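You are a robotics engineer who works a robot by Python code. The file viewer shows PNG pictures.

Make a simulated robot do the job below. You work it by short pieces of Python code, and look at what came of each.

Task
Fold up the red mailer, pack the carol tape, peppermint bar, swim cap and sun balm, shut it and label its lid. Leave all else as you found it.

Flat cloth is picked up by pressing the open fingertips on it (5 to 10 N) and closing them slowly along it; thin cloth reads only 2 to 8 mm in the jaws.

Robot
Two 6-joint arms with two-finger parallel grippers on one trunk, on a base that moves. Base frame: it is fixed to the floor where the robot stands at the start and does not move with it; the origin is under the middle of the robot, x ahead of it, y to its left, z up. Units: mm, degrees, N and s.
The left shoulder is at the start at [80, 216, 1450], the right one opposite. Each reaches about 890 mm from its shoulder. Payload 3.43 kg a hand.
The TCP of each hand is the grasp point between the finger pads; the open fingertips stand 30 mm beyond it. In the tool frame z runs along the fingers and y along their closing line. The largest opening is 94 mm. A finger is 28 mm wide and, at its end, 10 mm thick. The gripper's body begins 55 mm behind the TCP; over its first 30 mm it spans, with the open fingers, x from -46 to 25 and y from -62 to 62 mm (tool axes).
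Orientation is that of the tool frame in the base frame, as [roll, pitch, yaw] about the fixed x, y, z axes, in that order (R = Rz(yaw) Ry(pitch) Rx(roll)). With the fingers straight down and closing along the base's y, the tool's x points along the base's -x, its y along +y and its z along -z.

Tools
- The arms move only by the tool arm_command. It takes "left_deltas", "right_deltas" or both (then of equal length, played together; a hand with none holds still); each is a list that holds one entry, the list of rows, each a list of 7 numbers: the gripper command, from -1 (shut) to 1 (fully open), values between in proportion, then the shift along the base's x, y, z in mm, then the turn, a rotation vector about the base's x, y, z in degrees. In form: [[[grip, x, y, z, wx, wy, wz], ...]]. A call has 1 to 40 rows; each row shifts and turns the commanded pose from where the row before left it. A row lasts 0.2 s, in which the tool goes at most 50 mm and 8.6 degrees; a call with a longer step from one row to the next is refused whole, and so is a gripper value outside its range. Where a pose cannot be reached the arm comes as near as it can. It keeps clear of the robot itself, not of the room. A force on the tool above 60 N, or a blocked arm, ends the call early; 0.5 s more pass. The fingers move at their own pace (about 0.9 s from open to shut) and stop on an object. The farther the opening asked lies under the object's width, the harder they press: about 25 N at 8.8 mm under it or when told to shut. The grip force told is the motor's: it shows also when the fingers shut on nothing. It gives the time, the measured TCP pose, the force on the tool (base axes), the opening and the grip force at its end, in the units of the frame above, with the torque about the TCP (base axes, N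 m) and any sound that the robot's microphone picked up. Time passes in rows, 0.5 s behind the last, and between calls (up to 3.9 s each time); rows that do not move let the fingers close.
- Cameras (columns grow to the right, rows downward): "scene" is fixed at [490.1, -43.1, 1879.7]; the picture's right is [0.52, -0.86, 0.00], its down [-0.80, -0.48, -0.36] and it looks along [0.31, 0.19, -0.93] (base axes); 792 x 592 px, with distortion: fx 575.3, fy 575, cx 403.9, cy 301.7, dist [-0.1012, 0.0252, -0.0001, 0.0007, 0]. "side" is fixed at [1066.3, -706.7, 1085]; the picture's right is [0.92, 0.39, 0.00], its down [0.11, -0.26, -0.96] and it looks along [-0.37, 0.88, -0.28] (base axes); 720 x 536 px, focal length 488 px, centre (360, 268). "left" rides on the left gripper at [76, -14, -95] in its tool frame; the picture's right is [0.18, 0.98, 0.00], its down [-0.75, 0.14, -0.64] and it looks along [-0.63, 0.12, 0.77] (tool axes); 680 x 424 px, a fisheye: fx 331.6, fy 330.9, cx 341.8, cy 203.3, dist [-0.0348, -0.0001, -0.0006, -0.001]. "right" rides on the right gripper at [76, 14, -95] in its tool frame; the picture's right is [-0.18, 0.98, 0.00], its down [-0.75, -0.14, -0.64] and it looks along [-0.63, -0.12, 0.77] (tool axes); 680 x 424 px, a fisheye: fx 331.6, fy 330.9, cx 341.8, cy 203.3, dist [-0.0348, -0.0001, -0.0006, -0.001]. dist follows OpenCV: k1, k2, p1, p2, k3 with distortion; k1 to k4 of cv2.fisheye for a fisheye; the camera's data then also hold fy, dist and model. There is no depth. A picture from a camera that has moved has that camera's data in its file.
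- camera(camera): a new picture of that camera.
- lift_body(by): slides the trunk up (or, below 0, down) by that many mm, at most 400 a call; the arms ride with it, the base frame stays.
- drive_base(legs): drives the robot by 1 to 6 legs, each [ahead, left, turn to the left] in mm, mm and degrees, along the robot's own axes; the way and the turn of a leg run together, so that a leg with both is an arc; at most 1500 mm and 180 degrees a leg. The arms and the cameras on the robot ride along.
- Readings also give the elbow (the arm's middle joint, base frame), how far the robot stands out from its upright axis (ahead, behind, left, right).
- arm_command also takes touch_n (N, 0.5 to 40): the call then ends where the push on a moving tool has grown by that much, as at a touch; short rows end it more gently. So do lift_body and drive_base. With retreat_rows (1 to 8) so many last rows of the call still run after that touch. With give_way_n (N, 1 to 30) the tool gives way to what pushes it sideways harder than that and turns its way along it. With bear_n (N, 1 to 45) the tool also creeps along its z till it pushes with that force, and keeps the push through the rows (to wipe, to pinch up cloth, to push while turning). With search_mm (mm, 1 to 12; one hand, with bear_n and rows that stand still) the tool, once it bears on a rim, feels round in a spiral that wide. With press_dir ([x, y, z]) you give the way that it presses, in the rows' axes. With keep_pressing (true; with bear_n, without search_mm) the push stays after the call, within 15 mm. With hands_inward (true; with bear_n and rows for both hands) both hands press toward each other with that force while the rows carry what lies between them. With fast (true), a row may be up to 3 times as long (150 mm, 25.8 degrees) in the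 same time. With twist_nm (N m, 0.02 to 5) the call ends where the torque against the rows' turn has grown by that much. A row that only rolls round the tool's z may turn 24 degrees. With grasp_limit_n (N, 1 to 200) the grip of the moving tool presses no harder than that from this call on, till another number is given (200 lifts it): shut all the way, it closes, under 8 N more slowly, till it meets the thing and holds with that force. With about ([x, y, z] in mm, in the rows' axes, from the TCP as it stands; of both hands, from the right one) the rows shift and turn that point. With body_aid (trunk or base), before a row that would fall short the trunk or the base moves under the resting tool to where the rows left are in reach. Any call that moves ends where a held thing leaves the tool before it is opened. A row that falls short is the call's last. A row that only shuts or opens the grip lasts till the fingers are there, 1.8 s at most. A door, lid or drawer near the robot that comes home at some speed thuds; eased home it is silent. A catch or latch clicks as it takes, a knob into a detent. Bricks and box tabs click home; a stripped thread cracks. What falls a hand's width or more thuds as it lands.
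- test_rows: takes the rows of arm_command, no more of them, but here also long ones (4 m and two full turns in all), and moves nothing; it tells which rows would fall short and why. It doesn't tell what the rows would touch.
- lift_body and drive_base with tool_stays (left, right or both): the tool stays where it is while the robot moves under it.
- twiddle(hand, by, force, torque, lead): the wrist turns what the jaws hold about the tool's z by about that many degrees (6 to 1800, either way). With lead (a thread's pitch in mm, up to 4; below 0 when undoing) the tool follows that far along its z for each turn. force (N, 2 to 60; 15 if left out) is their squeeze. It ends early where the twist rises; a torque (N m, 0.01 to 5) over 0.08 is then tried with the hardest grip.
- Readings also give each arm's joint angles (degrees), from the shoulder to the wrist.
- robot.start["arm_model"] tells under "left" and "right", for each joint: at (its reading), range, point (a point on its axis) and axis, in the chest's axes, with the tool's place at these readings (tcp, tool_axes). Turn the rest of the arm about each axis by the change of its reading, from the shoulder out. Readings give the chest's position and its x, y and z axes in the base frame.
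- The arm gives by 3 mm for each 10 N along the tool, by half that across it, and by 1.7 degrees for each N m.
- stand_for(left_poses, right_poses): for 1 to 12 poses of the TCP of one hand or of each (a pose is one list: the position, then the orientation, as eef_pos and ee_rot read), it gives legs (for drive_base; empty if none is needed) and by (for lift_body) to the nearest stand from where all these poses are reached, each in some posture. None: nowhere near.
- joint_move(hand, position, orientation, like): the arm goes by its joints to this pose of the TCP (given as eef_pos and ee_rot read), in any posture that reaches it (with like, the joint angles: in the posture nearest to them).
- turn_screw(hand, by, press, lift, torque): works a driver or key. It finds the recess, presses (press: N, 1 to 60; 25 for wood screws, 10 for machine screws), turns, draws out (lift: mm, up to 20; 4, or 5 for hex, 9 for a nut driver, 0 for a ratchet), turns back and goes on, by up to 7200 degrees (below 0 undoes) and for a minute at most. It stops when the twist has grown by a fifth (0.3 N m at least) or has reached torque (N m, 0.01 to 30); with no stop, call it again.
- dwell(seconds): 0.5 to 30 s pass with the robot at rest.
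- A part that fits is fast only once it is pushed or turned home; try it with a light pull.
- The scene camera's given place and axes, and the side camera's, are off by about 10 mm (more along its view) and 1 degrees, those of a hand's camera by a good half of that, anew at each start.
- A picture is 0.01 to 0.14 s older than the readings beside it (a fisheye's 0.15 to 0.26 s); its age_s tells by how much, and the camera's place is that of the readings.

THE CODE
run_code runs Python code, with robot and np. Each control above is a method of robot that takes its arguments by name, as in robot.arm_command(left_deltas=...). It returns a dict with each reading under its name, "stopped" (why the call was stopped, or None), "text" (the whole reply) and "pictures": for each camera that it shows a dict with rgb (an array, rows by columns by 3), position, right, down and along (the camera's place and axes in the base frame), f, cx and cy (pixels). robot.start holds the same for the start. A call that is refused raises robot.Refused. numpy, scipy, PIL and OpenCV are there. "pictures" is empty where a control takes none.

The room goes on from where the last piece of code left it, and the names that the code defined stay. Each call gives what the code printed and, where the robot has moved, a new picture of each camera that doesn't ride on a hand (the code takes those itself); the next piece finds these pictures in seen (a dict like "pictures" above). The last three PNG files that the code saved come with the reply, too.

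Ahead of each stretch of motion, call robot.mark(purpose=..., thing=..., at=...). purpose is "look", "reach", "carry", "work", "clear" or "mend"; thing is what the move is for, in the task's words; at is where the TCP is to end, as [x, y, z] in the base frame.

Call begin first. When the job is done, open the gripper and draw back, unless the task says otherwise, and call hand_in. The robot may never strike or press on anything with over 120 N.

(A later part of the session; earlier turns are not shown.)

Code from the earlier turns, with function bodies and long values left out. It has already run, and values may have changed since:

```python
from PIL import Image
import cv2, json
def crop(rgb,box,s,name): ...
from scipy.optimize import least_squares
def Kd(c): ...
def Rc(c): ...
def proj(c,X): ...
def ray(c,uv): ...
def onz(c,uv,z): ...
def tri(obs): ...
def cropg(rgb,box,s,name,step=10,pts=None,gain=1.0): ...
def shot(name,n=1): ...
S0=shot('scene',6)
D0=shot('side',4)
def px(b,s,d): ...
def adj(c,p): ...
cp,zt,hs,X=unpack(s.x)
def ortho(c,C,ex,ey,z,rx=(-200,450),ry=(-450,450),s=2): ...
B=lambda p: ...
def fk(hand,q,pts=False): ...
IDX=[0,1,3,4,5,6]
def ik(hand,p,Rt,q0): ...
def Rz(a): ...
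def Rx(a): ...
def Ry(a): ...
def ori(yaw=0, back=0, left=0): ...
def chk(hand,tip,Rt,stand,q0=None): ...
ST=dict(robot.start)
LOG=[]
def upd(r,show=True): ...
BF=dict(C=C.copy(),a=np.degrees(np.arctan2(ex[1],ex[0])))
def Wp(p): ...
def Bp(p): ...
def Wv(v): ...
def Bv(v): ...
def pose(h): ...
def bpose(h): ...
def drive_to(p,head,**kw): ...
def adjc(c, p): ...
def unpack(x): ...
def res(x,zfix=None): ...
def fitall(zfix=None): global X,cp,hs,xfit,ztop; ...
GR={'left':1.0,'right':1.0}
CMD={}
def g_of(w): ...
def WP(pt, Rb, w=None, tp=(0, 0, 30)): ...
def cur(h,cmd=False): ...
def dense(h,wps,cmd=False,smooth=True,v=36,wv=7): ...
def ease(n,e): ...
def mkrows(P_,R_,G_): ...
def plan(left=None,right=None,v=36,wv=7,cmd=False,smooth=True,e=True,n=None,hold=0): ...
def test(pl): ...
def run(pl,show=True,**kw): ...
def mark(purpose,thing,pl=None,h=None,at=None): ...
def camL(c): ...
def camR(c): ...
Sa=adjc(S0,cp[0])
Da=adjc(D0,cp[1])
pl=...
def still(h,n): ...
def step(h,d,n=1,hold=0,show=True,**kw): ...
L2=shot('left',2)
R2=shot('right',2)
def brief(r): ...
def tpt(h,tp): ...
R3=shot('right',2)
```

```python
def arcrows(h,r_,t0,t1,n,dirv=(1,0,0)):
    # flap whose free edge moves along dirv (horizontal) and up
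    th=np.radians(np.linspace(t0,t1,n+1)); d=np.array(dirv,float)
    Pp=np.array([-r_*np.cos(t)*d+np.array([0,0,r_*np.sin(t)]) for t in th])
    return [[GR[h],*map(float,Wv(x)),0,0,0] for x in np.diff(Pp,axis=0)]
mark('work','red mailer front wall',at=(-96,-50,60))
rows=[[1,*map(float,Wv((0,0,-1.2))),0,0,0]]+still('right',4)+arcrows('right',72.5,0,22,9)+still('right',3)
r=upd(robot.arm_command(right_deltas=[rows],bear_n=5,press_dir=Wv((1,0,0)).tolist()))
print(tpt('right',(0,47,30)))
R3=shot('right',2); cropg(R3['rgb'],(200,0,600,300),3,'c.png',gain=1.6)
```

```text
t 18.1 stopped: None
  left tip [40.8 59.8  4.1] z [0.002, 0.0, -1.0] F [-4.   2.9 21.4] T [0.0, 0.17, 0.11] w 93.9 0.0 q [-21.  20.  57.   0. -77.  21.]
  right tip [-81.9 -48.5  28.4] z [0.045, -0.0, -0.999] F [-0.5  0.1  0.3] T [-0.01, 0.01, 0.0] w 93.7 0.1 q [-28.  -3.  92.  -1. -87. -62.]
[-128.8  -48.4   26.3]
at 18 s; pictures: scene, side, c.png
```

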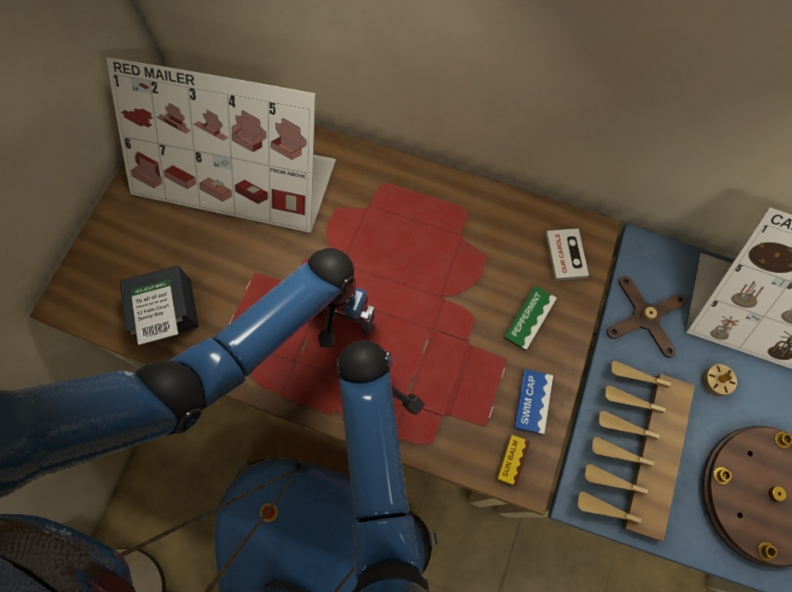

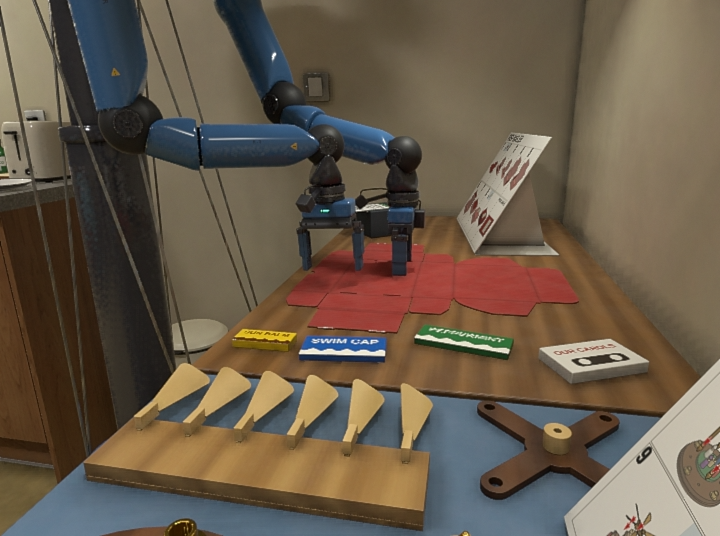

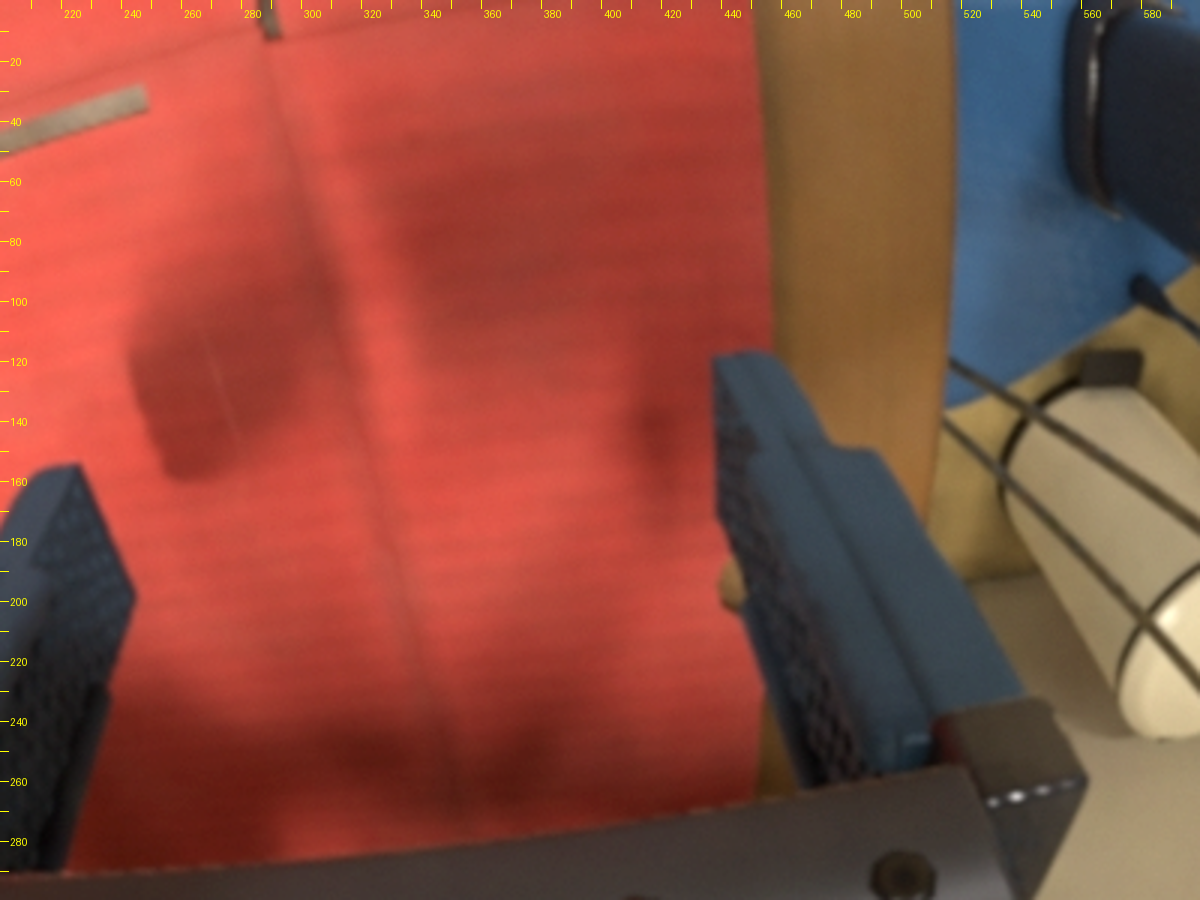

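```python
for r_ in LOG:
    if 'left_eef_pos' in r_: print(r_['t'],r_['left_eef_pos'],r_['right_eef_pos'],r_['chest position'],r_['robot x, y, heading'],r_['left_joint angles'],r_['right_joint angles'])
print(LOG[-1]['text'])
D2=shot('side',4); L3=shot('left',2)
a=cropg(D0['rgb'],(270,240,370,320),7,'a.png',gain=1.4); b=cropg(D2['rgb'],(270,240,370,320),7,'a.png',gain=1.4)
Image.fromarray(np.hstack([np.array(a),np.array(b)])).save('a.png')
a=cropg(L2['rgb'],(470,0,650,100),6,'b.png',gain=1.6); b=cropg(L3['rgb'],(470,0,650,100),6,'b.png',gain=1.6)
Image.fromarray(np.vstack([np.array(a),np.array(b)])).save('b.png')
```

```text
3.6 [699.7, 386.5, 993.7] [833.4, -41.6, 943.6] [264.2, 88.5, 1449.9] [263.8, 86.6, 11.9] [-2.0, 10.7, 0.0, 103.7, -0.1, -114.4, 1.9] [3.6, 15.9, 0.0, 87.3, 0.0, -103.3, -3.6]
6.9 [750.9, 240.9, 823.3] [623.5, 104.0, 823.4] [263.0, 89.1, 1449.3] [263.7, 86.6, 11.9] [-21.3, 18.7, 0.0, 61.6, -0.1, -80.3, 21.2] [-30.4, -6.6, 0.0, 93.1, -1.2, -84.6, -59.2]
8.5 [748.1, 241.5, 812.5] [623.7, 103.9, 823.5] [263.1, 89.1, 1449.2] [263.7, 86.6, 11.9] [-21.3, 19.3, 0.0, 58.7, 0.0, -78.0, 21.1] [-30.3, -6.6, 0.0, 93.2, -1.2, -84.6, -59.2]
9.7 [748.1, 241.5, 812.3] [620.5, 102.8, 826.2] [260.1, 88.9, 1450.6] [263.6, 86.7, 11.9] [-21.2, 19.9, 0.0, 57.5, 0.0, -77.5, 21.1] [-30.3, -6.6, 0.0, 93.1, -1.2, -84.5, -59.2]
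11.9 [748.1, 241.5, 812.3] [622.3, 103.1, 812.0] [260.1, 88.8, 1450.6] [263.7, 86.6, 11.9] [-21.2, 19.9, 0.0, 57.5, 0.0, -77.5, 21.1] [-30.2, -6.1, 0.0, 90.2, -1.1, -82.3, -59.3]
14.3 [748.2, 241.4, 812.3] [631.5, 105.9, 812.6] [260.3, 88.9, 1450.6] [263.7, 86.6, 11.9] [-21.2, 19.9, 0.0, 57.5, 0.0, -77.5, 21.1] [-29.2, -4.6, 0.0, 88.7, -1.0, -82.5, -60.3]
18.1 [750.1, 241.3, 813.6] [650.4, 110.3, 837.9] [260.3, 88.8, 1450.6] [263.7, 86.6, 11.9] [-21.2, 20.0, 0.0, 57.3, 0.0, -77.4, 21.4] [-27.6, -2.9, 0.0, 91.6, -1.1, -86.6, -62.0]
t: 18.1
left_eef_pos: [750.1, 241.3, 813.6]
left_ee_rot: [180.0, 0.1, -167.9]
left_ft_force: [-4.5, 2.0, 21.4]
left_mean force: [-4.08, 1.87, 20.22]
left_still pressing with: 20
left_wrist_torque: [-0.03, 0.17, 0.11]
left_grip_width: 93.9
left_grip_force: 0.0
left_joint angles: [-21.2, 20.0, 0.0, 57.3, 0.0, -77.4, 21.4]
left_elbow: [449.7, 288.0, 1124.1]
right_eef_pos: [650.4, 110.3, 837.9]
right_ee_rot: [-177.4, 0.0, -78.5]
right_ft_force: [-0.5, 0.0, 0.3]
right_mean force: [0.03, 0.14, 0.0]
right_wrist_torque: [-0.01, 0.01, 0.0]
right_grip_width: 93.7
right_grip_force: 0.1
right_joint angles: [-27.6, -2.9, 0.0, 91.6, -1.1, -86.6, -62.0]
right_elbow: [403.1, -96.8, 1085.8]
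right joints allow a turn about the tool's z of: [230.0, -110.0]
trunk travel left (down, up): [-782.0, 58.0]
robot x, y, heading: [263.7, 86.6, 11.9]
stands out: [557.0, 381.0, 360.0, 353.0]
chest position: [260.3, 88.8, 1450.6]
chest axes: [[0.9784, 0.2068, 0.0021], [-0.2068, 0.9784, -0.0002], [-0.0021, -0.0003, 1.0]]
at 18 s; pictures: a.png, b.png
```

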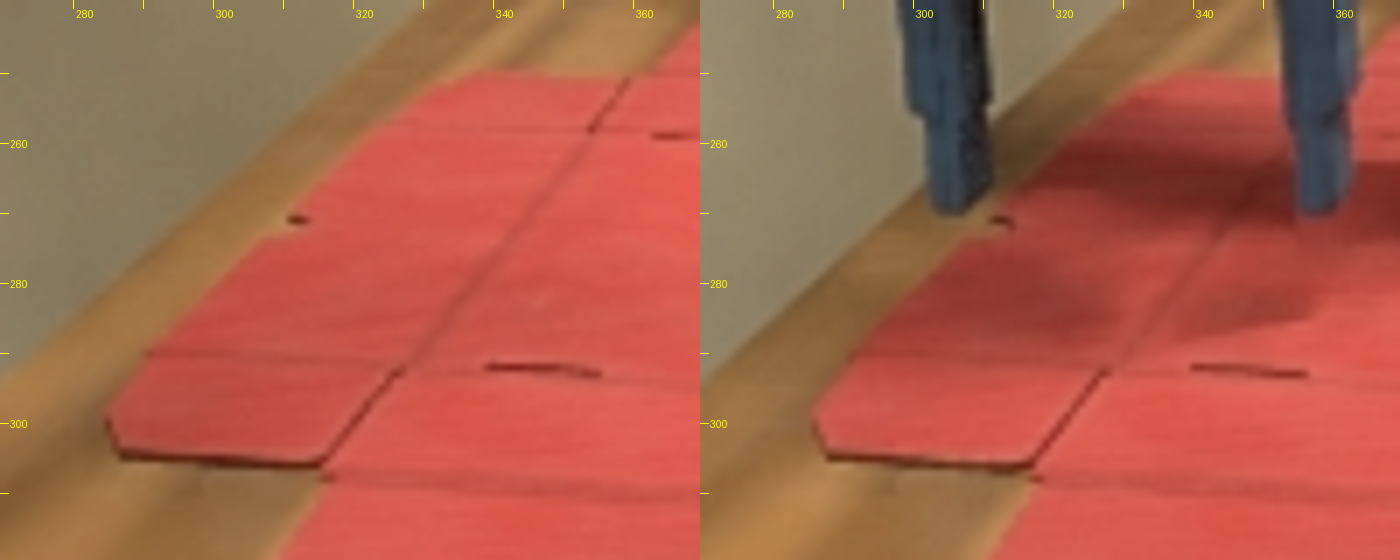

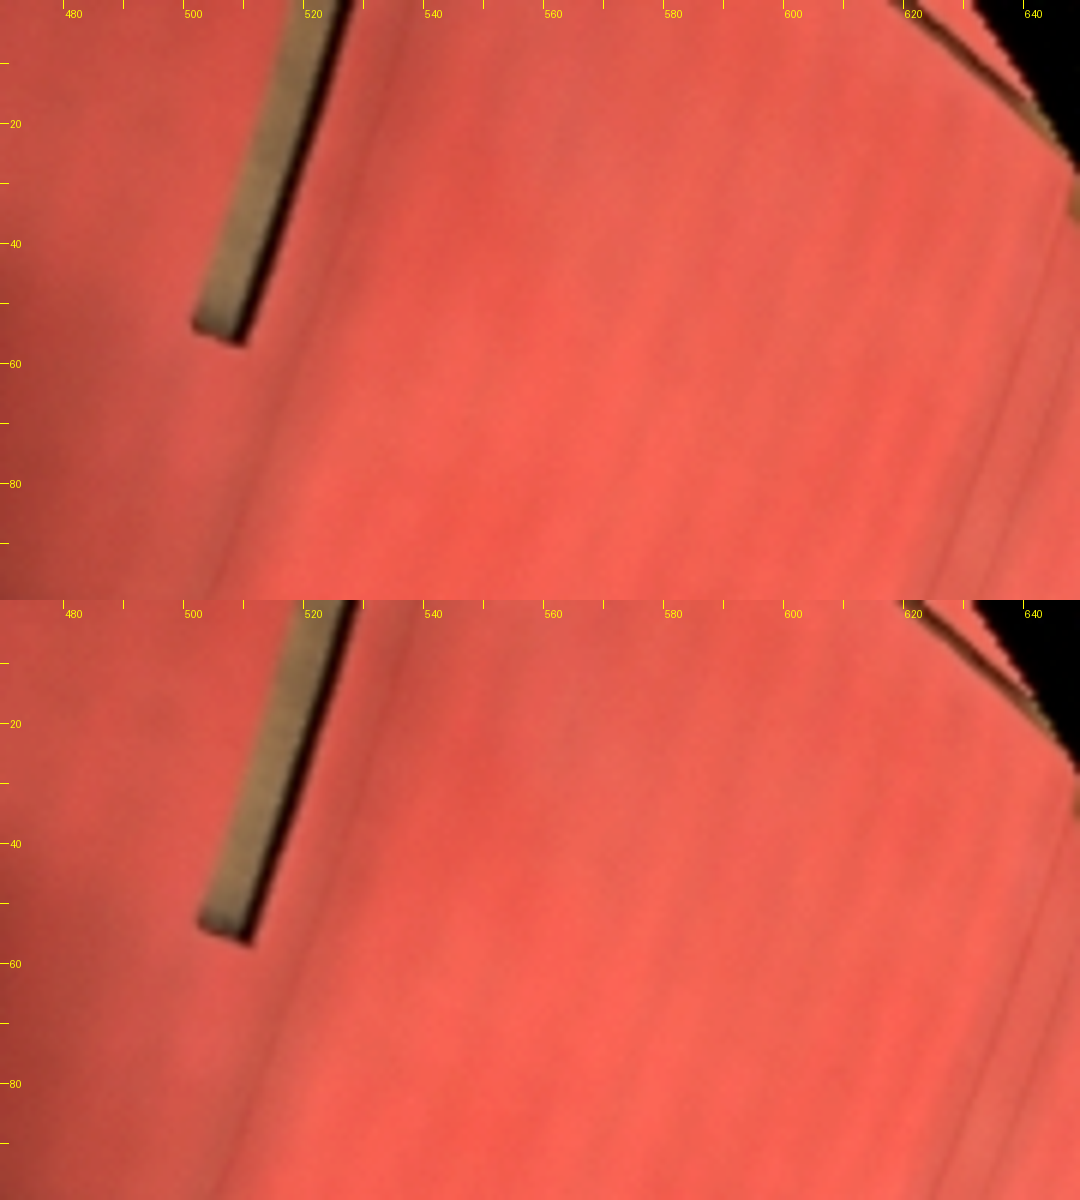

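```python
RF=ori(90,1.9,0)
pl=plan(right=[WP((-148,-50,12),RF,tp=(0,47,30)),WP((-151,-50,2.0),RF,tp=(0,47,30))],v=14)
mark('mend','red mailer front wall',pl); run(pl,show=False); print(tpt('right',(0,47,30)))
r=step('right',(0,0,-2.8),n=2,hold=2); print(tpt('right',(0,47,30)))
r=step('right',(5.5,0,0),n=3,hold=2); print(tpt('right',(0,47,30)))
R3=shot('right',2); cropg(R3['rgb'],(340,60,540,260),5,'c.png',gain=1.6)
```

```text
[-149.9  -52.1    2.7]
t 20.6 stopped: None
  left tip [40.8 59.8  4.1] z [0.003, 0.0, -1.0] F [-3.2  3.5 20.2] T [0.01, 0.19, 0.14] w 93.9 0.0 q [-21.  20.  57.   0. -77.  21.]
  right tip [-102.7  -51.5    2.4] z [0.03, -0.002, -1.0] F [ 1.3 -1.4  3.5] T [-0.08, 0.1, -0.02] w 93.9 0.0 q [-29.  -5.  89.  -1. -83. -61.]
[-149.7  -51.6    1. ]
t 21.7 stopped: None
  left tip [40.9 59.8  4.1] z [0.005, 0.0, -1.0] F [-2.8  3.7 19. ] T [0.01, 0.16, 0.13] w 93.9 0.0 q [-21.  20.  57.   0. -77.  21.]
  right tip [-98.8 -51.    2.9] z [0.03, -0.003, -1.0] F [-6.  -2.   4.8] T [-0.05, 0.01, -0.02] w 94.0 0.2 q [-28.  -4.  88.  -1. -83. -61.]
[-145.7  -51.1    1.5]
at 22 s; pictures: scene, side, c.png
```

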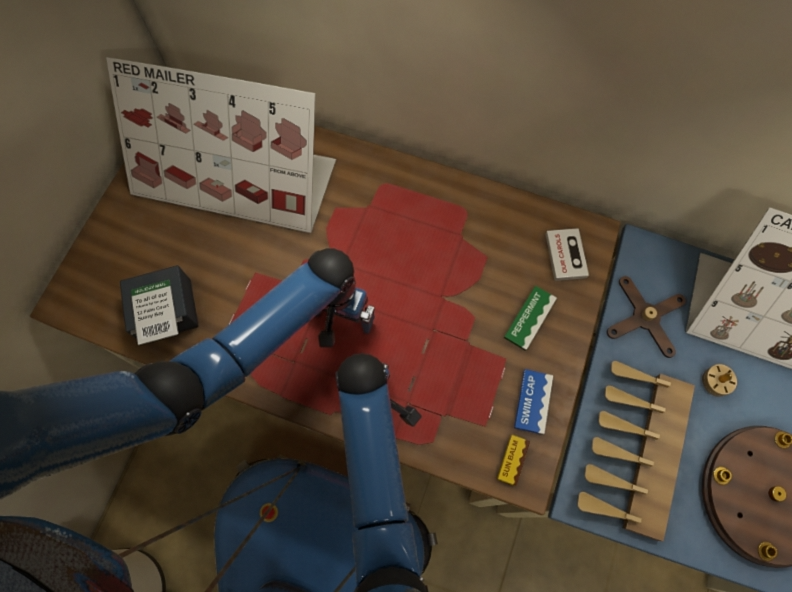

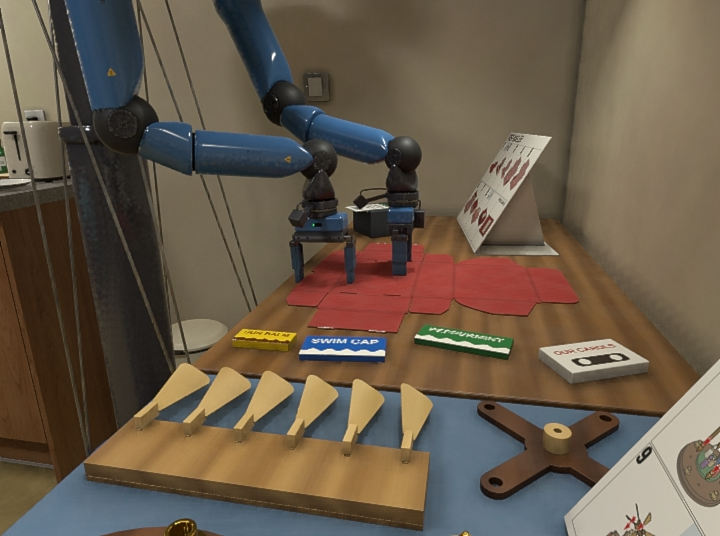

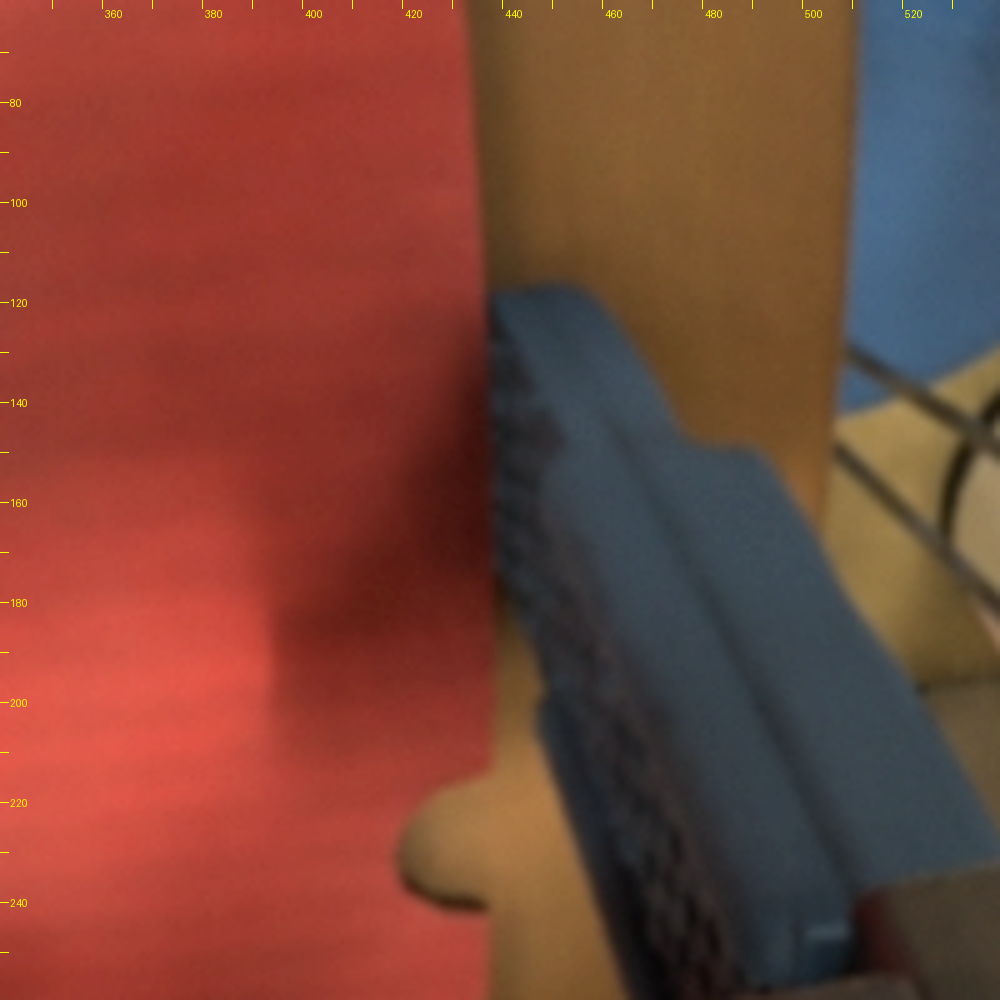

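```python
def mf(h): return Bv(ST.get(h+'_mean force',ST[h+'_ft_force']))
mark('work','red mailer front wall',at=(-97,-51,42))
rows=[[1,*map(float,Wv(d)),0,0,0] for d in[(0.5,0,2),(0.4,0,3),(0.5,0,3),(0.6,0,3)]]+still('right',3)
r=upd(robot.arm_command(right_deltas=[rows])); print(tpt('right',(0,47,30)),mf('right'))
R3=shot('right',2); cropg(R3['rgb'],(300,0,560,260),4,'c.png',gain=1.6)
D2=shot('side',2); cropg(D2['rgb'],(270,240,370,320),8,'a.png',gain=1.4)
```

```text
t 23.2 stopped: None
  left tip [40.2 59.8  2.7] z [0.007, -0.002, -1.0] F [-1.7  2.7 20.3] T [0.01, 0.13, 0.26] w 93.9 0.2 q [-21.  20.  57.   0. -77.  22.]
  right tip [-96.  -53.2  10.3] z [0.024, -0.005, -1.0] F [-4.7 -1.4 -0.9] T [-0.06, 0.06, 0.15] w 94.0 0.1 q [-28.  -4.  90.  -1. -84. -62.]
[-143.   -53.5    9.2] [-4.8 -1.8 -1.8]
at 23 s; pictures: scene, side, c.png, a.png
```

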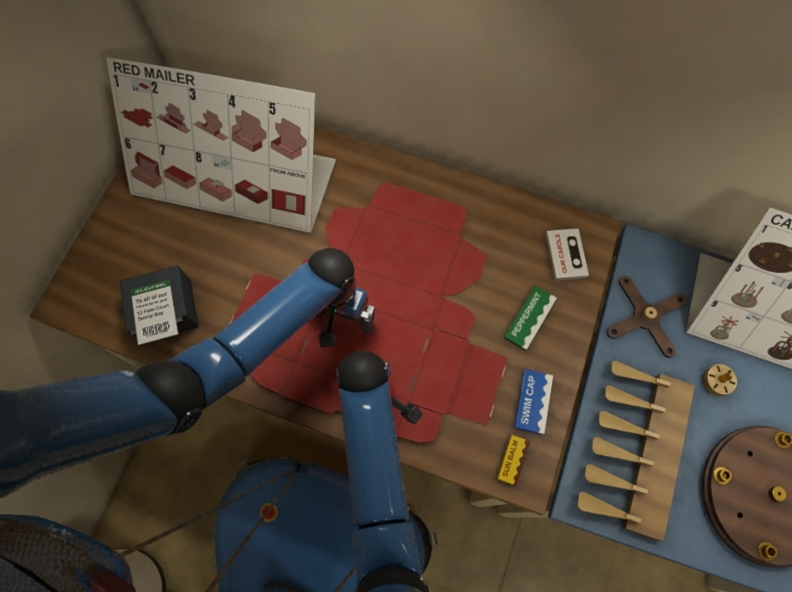

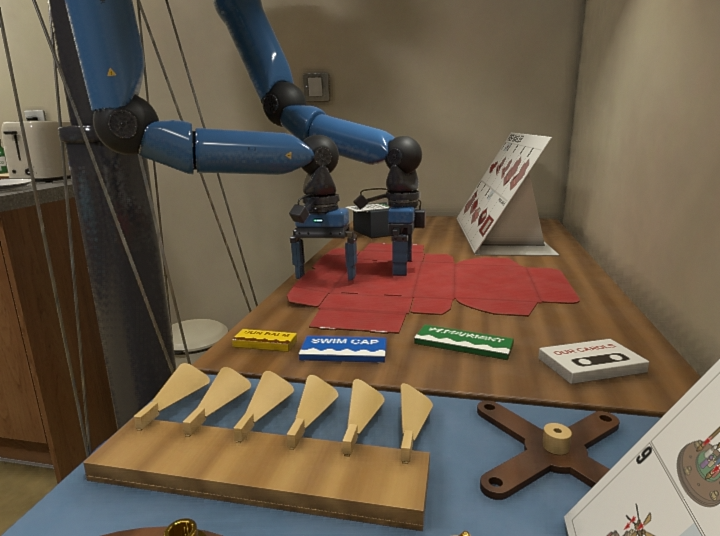

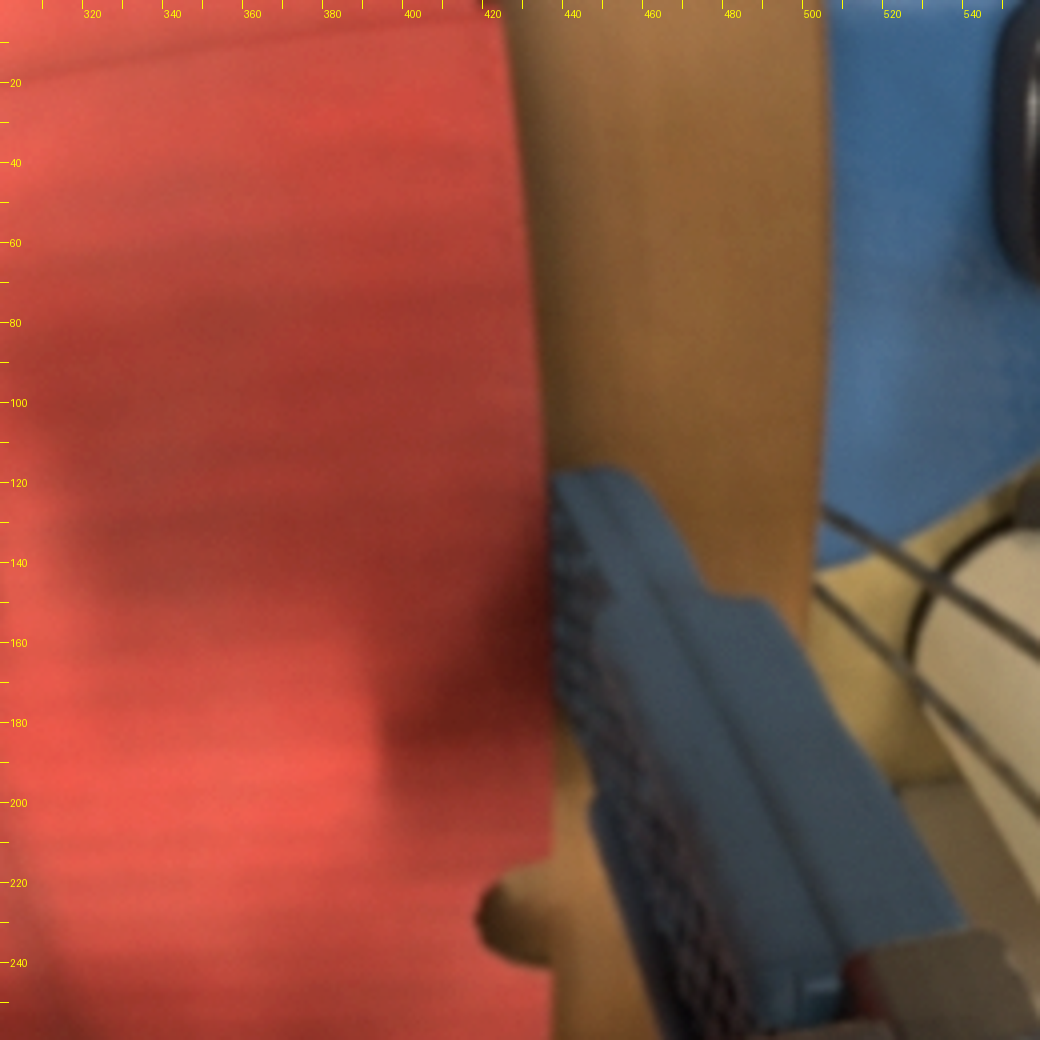

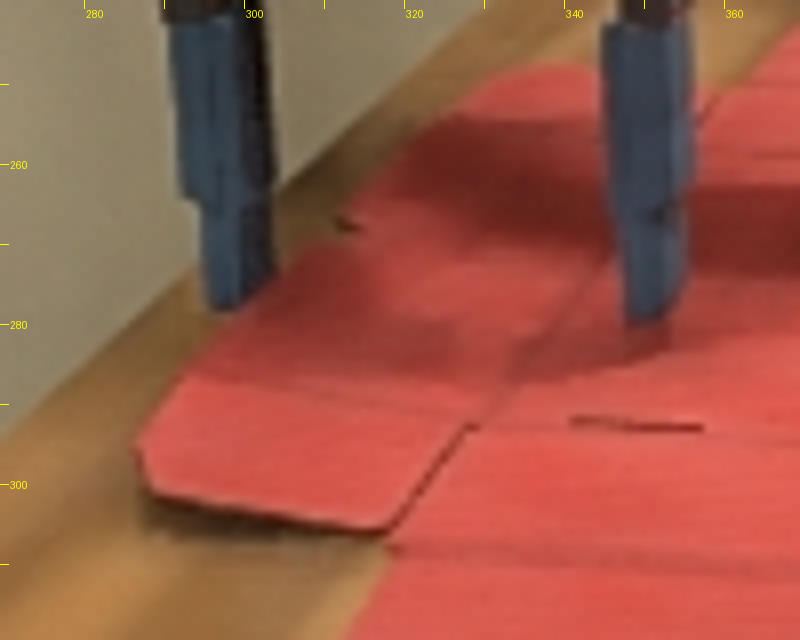

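```python
def rowsP(h,Pp,hold=0): return [[GR[h],*map(float,Wv(x)),0,0,0] for x in np.diff(np.array(Pp,float),axis=0)]+still(h,hold)
def arcP(hinge,dirv,ths,rs):
    d=np.array(dirv,float); return [np.array(hinge,float)-r_*np.cos(np.radians(t))*d+np.array([0,0,r_*np.sin(np.radians(t))]) for t,r_ in zip(ths,rs)]
ths=np.array([10,14,19,25,32,39,46,53,58,60.]); dl=np.interp(ths,[8,14,30,60],[5,7.5,7.5,6])
Pp=[np.array([-142.4,-53,10.9])]+arcP((-75,-53,1.5),(1,0,0),ths,72.5-dl)
mark('work','red mailer front wall',at=Pp[-1]+(47,0,31))
r=upd(robot.arm_command(right_deltas=[rowsP('right',Pp,3)])); print(tpt('right',(0,47,30)),Pp[-1],mf('right'))
R3=shot('right',2); cropg(R3['rgb'],(200,0,560,300),3,'c.png',gain=1.6)
D2=shot('side',2); cropg(D2['rgb'],(270,200,400,320),7,'a.png',gain=1.4)
```

```text
t 25.9 stopped: None
  left tip [43.  59.1  3.5] z [0.005, -0.002, -1.0] F [-0.5  0.4 19.8] T [0.1, 0.19, 0.27] w 93.9 0.0 q [-21.  20.  57.  -0. -77.  22.]
  right tip [-60.6 -51.7  58.9] z [0.03, -0.0, -1.0] F [0.3 0.5 0.4] T [0.05, 0.03, 0.01] w 94.0 0.1 q [-26.   0.  94.  -1. -92. -64.]
[-107.6  -51.6   57.5] [-108.2  -53.    59.1] [0.1 0.5 0.1]
at 26 s; pictures: scene, side, c.png, a.png
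```

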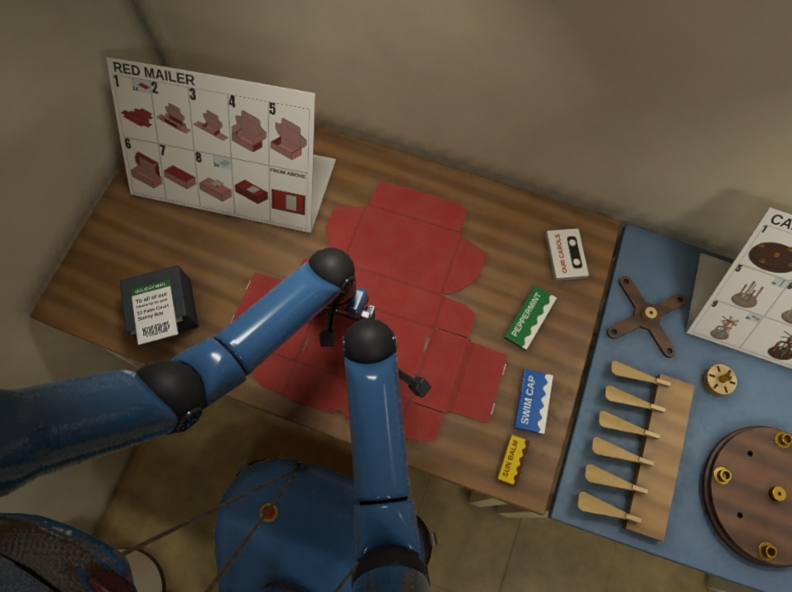

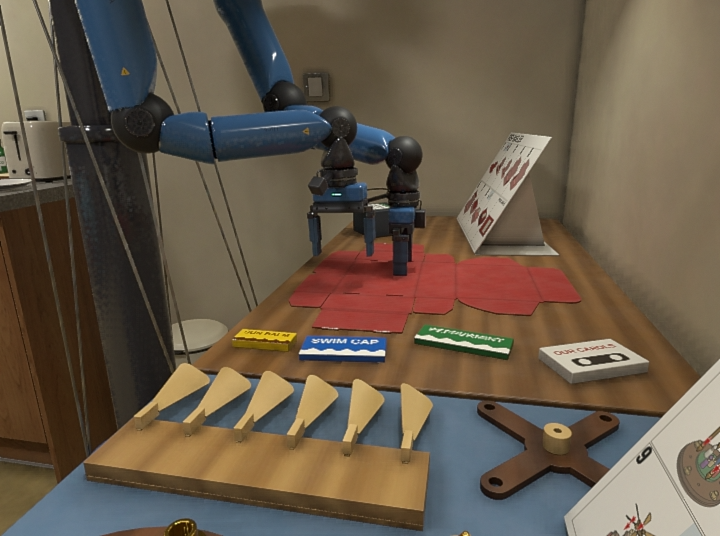

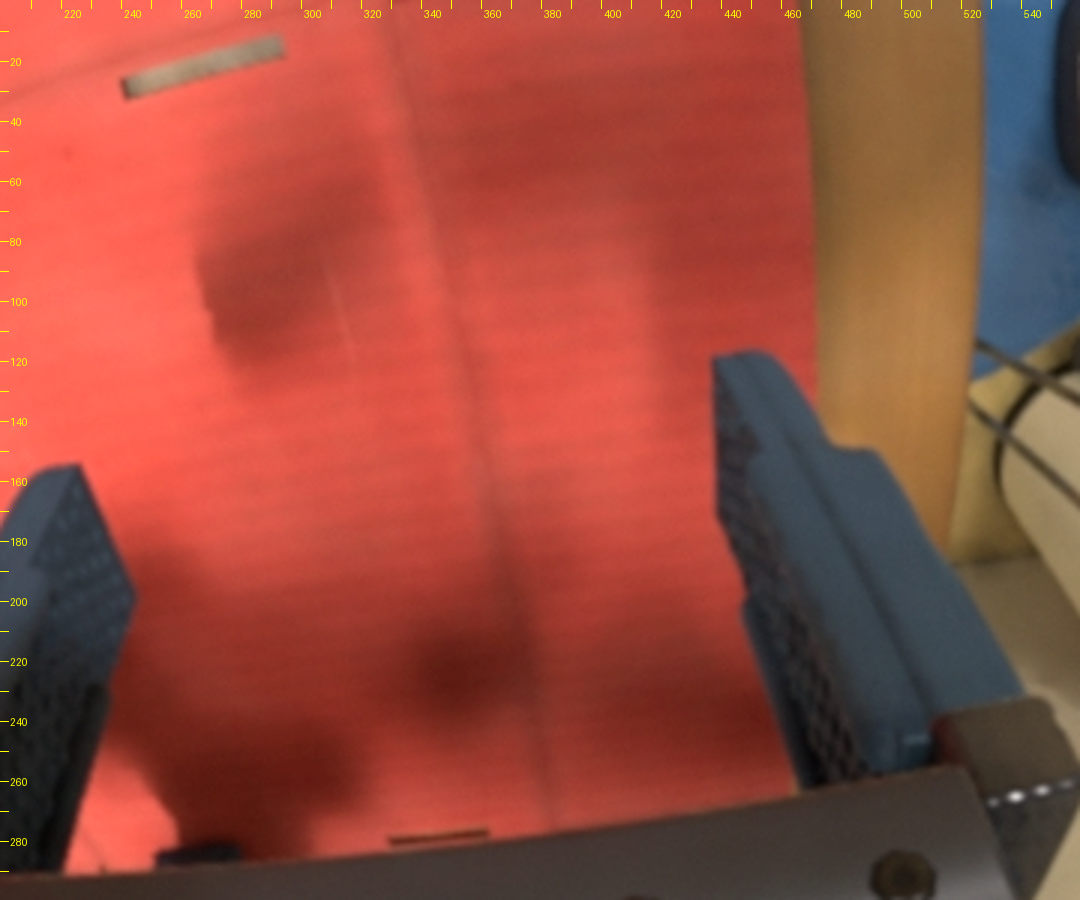

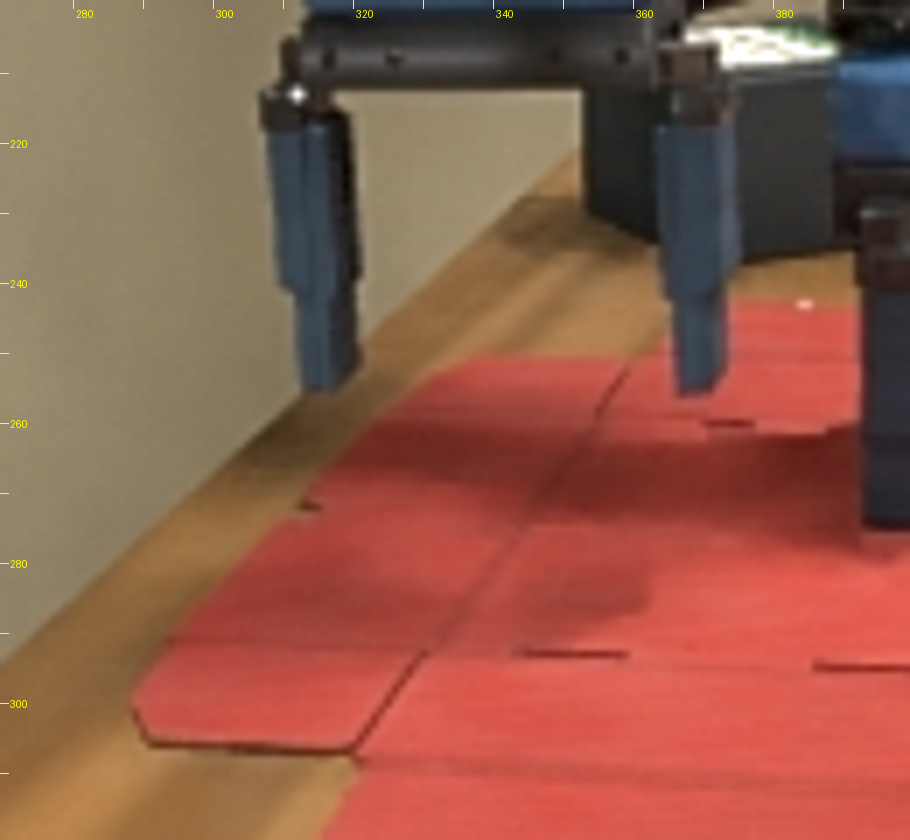

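```python
S2=shot('scene',4)
def redness(rgb):
    a=rgb.astype(float); return np.clip(((a[...,0]-a[...,1])/(a.sum(-1)+15)-0.16)/0.16,0,1)
def samp(img,uv):
    from scipy.ndimage import map_coordinates
    return map_coordinates(img,[uv[:,1],uv[:,0]],order=1,mode='nearest')
cS=lambda c: adjc(c,cp[0]); cD=lambda c: adjc(c,cp[1])
r0=cv2.GaussianBlur(redness(S0['rgb']),(0,0),1.0); r2=cv2.GaussianBlur(redness(S2['rgb']),(0,0),1.0)
G=np.array([(u,v,2.5) for u in np.arange(-160,380,2.) for v in np.arange(-285,290,2.) if (u>160 and abs(v)<190) or (v<-195 and abs(u)<90) or (v>220 and 20<u<90)])
GW=BF['C']+G@Rz(BF['a']).T
v0=samp(r0,proj(Sa,GW)); sel=(v0>0.05)&(v0<0.95); G=G[sel]; v0=v0[sel]
def f(x): return samp(r2,proj(Sa,BF['C']+(G@Rz(x[2]).T+[x[0],x[1],0])@Rz(BF['a']).T))-v0
s=least_squares(f,[2,0,1],loss='soft_l1',f_scale=.1,diff_step=None,x_scale=[1,1,.2]); print(s.x.round(2).tolist(),np.std(s.fun))
for r_ in LOG[1:]: print(r_['t'],r_['left_ee_rot'],r_['left_joint angles'][-1],r_.get('left_mean force'),r_['left_wrist_torque'],r_.get('right_mean force'))
```

```text
[5.2, -1.35, 1.08] 0.07566315218712805
6.9 [180.0, 0.1, -168.2] 21.2 None [-0.01, -0.03, 0.0] None
8.5 [-179.9, 0.1, -168.2] 21.1 None [0.07, 0.02, 0.03] None
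9.7 [-179.9, 0.1, -168.2] 21.1 [-4.59, 2.02, 16.67] [-0.02, 0.2, -0.03] [-0.01, -0.15, 0.01]
11.9 [-179.9, 0.1, -168.2] 21.1 None [-0.06, 0.14, 0.01] None
14.3 [-179.9, 0.2, -168.2] 21.1 None [0.0, 0.15, 0.0] None
18.1 [180.0, 0.1, -167.9] 21.4 [-4.08, 1.87, 20.22] [-0.03, 0.17, 0.11] [0.03, 0.14, 0.0]
19.7 [180.0, 0.1, -167.9] 21.4 None [-0.01, 0.18, 0.1] None
20.6 [180.0, 0.2, -167.9] 21.4 [-3.96, 2.3, 20.49] [-0.03, 0.19, 0.14] [1.68, -1.43, 4.34]
21.7 [-180.0, 0.3, -168.0] 21.4 [-1.81, 2.32, 18.76] [-0.02, 0.16, 0.13] [-4.83, -2.12, 4.95]
23.2 [-179.9, 0.4, -167.7] 21.6 [-1.84, 2.07, 19.26] [-0.02, 0.13, 0.26] [-4.33, -2.76, -1.78]
25.9 [-179.9, 0.3, -167.7] 21.7 [-0.3, 1.15, 19.54] [0.06, 0.21, 0.27] [-0.05, 0.53, 0.11]
at 26 s; pictures: none, as the robot has not moved
```

```python
L4=shot('left',3)
def feat(c,box):
    a=c['rgb'][box[1]:box[3],box[0]:box[2]]; w=1-redness(a); w[w<.3]=0
    yy,xx=np.mgrid[box[1]:box[3],box[0]:box[2]]; return np.array([(w*xx).sum(),(w*yy).sum()])/w.sum()
for c in (L2,L3,L4):
    ca=camL(c); print(Bp(c['position']),feat(c,(35,95,70,160)), Bp(onz(camL(L2),feat(c,(35,95,70,160)),782)[0]))
ims=[np.array(cropg(c['rgb'],(470,0,560,80),6,'b.png',gain=1.6)) for c in(L2,L3,L4)]
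Image.fromarray(np.hstack(ims)).save('b.png')
```

```text
[-37.8  44.2 128.2] [ 50.8 130.6] [  40.6 -112.6    2.5]
[-37.   43.3 129.2] [ 50.6 129.9] [  40.1 -112.6    2.5]
[-34.6  41.9 128.3] [ 44.6 116. ] [  31.  -115.8    2.5]
at 26 s; pictures: b.png
```

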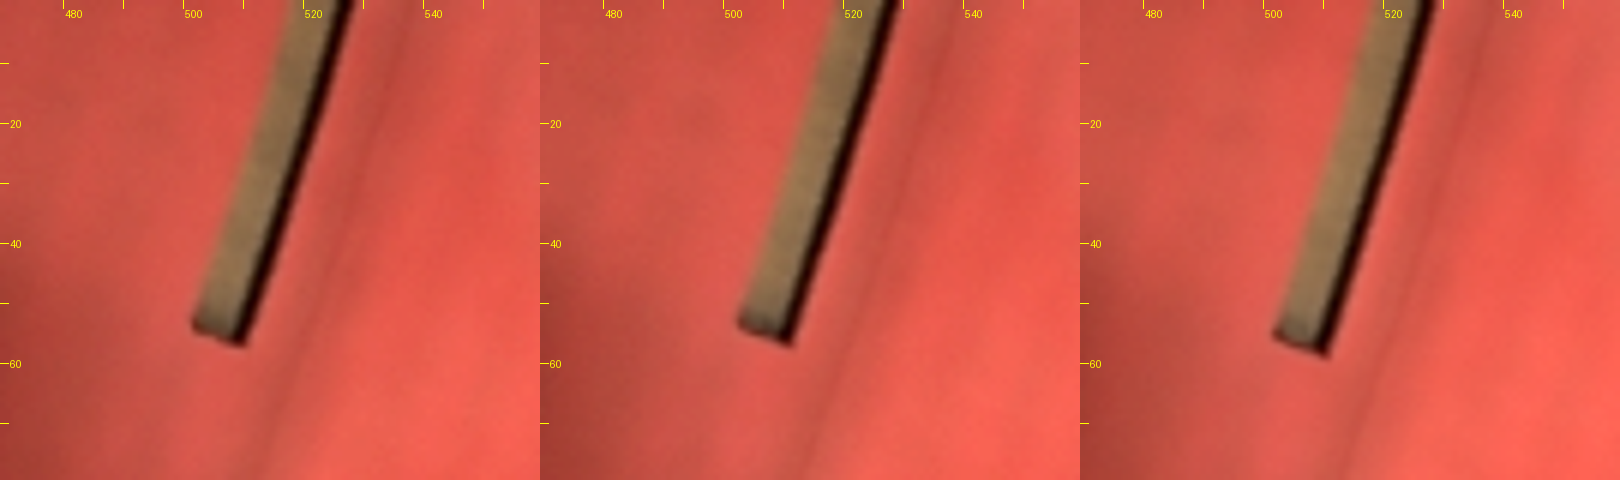

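```python
TB=dict(C=BF['C'].copy(),a=BF['a'])   # table frame stays as it is
for lam in(40,50):
  for v_ in(-50,-80):
    RP=ori(0,lam,0)
    pl=plan(right=[WP((-200,v_,40),ori(30,lam*.7,0),0,tp=(-14,0,30)),WP((-215,v_,-12),RP,0,tp=(-14,0,30)),WP((-190,v_,-12),RP,0,tp=(-14,0,30))])
    print(lam,v_); test(pl)
    for u0 in(-470,-532):
        q,e,el=chk('right',(-200,v_,-20),RP,(u0,3,1450)); print('   ',u0,q[IDX].round(0),round(e,1),el.round(0))
for uv in[(160,300),(105,300),(140,100)]:
    v_=ray(Da,uv)[0]; p=Bp(Da['position']); d=Bv(v_); t=(3-p[1])/d[1]; print(p+t*d)
for uv in[(31,316),(548,514),(300,425),(420,470)]: print(Bp(onz(Sa,uv,779.7)[0]))
e=[]
for c in (R3,):
    for uv in[(525,112),(522,160),(518,200)]: print(Bp(onz(camR(c),uv,779.7)[0]))
```

```text
40 -50
{'right': 17} right hand would fall short: row 11, 12, 13, 14, 15 (row 11: the arm would meet the robot's body; short by 9.0 mm and 7.0 degrees; no clear posture reaches the last pose from here; it does with the base 0.0 mm ahead and 100.0 to the left; it does with the tool turned by [-3.0, 15.0, 0.0] degrees about the base axes; with body_aid the robot looks for a place from which the rows are in reach)
    -470 [-76. -23.  89. -44. -63.  96.] 0.0 [-415. -318.  322.]
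    -532 [-58. -20.  87. -43. -52.  81.] 0.0 [-498. -287.  317.]
40 -80
{'right': 17} right hand would fall short: row 12, 13, 14, 15 (row 12: the arm would meet the robot's body; short by 15.0 mm and 7.0 degrees; no clear posture reaches the last pose from here; it does with the base 0.0 mm ahead and 100.0 to the left; it does with the tool turned by [-3.0, 15.0, 0.0] degrees about the base axes; with body_aid the robot looks for a place from which the rows are in reach)
    -470 [-74. -27.  91. -45. -60.  95.] 0.0 [-427. -339.  331.]
    -532 [-53. -23.  89. -43. -48.  77.] 0.0 [-518. -299.  323.]
50 -50
{'right': 17} right hand would fall short: row 9, 10, 11, 12, 13, 14, 15 (row 9: the arm would meet the robot's body; short by 3.0 mm and 2.0 degrees; no clear posture reaches the last pose from here; it does with the base 0.0 mm ahead and 100.0 to the left; it does with the tool turned by [-6.0, 29.0, 0.0] degrees about the base axes; with body_aid the robot looks for a place from which the rows are in reach)
    -470 [-86. -21.  82. -55. -69. 111.] 0.0 [-396. -308.  319.]
    -532 [-66. -19.  80. -59. -54. 100.] 0.0 [-486. -289.  316.]
50 -80
{'right': 17} right hand would fall short: row 10, 11, 12, 13, 14, 15 (row 10: the arm would meet the robot's body; short by 6.0 mm and 4.0 degrees; no clear posture reaches the last pose from here; it does with the base 0.0 mm ahead and 100.0 to the left; it does with the tool turned by [-6.0, 29.0, 0.0] degrees about the base axes; with body_aid the robot looks for a place from which the rows are in reach)
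    -470 [-86. -25.  84. -56. -68. 112.] 0.0 [-399. -332.  326.]
    -532 [-61. -23.  83. -61. -50.  99.] 0.0 [-503. -305.  322.]
[-512.9    3.   -84.1]
[-659.6    3.   -92.9]
[-492.9    3.   353.1]
[-182.3  676.4    0.2]
[-181.1 -429.     0.2]
[-185.7   56.9    0.2]
[-185.3 -183.4    0.2]
[-181.8  -33.9    0.2]
[-184.1    5.6    0.2]
[-187.    44.7    0.2]
at 26 s; pictures: scene, side
```

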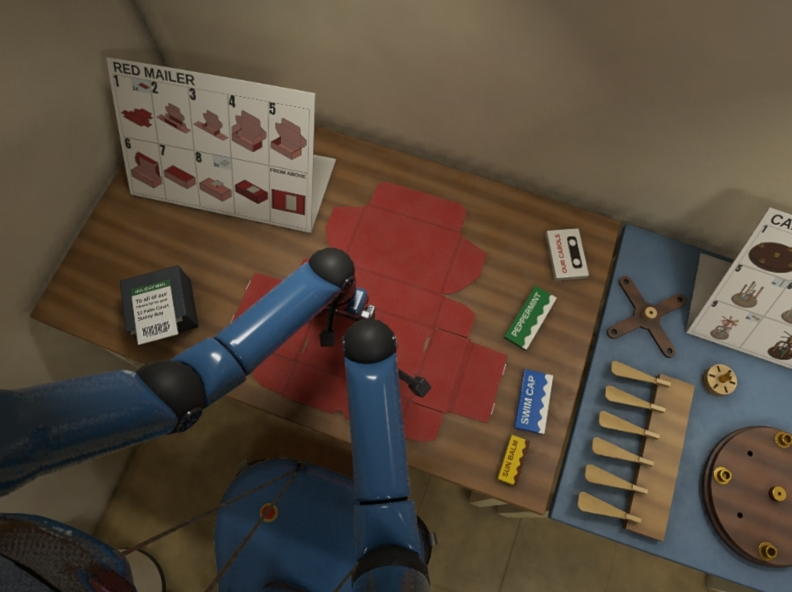

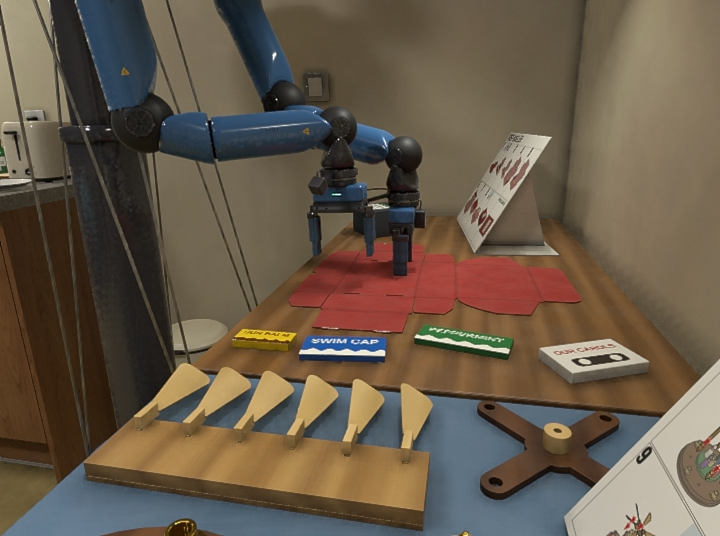

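```python
RP=ori(90,28,0); tpP=(0,40,30)
hingeF=(-127,-55,1.5)
ths=np.array([-14,0,15,30,45,60,75,90,105,120.]); rs=np.interp(ths,[-14,20,60,120],[66,64,60,58])
arc=arcP(hingeF,(1,0,0),ths,rs)
pre=[WP((-196,-55,35),ori(90,20,0),80,tp=tpP),WP((-206,-55,-13),RP,80,tp=tpP)]
pl=plan(right=pre+[WP(p,RP,80,tp=tpP) for p in arc]); test(pl)
```

```text
{'right': 11} every row is in reach
at 26 s; pictures: scene, side
```

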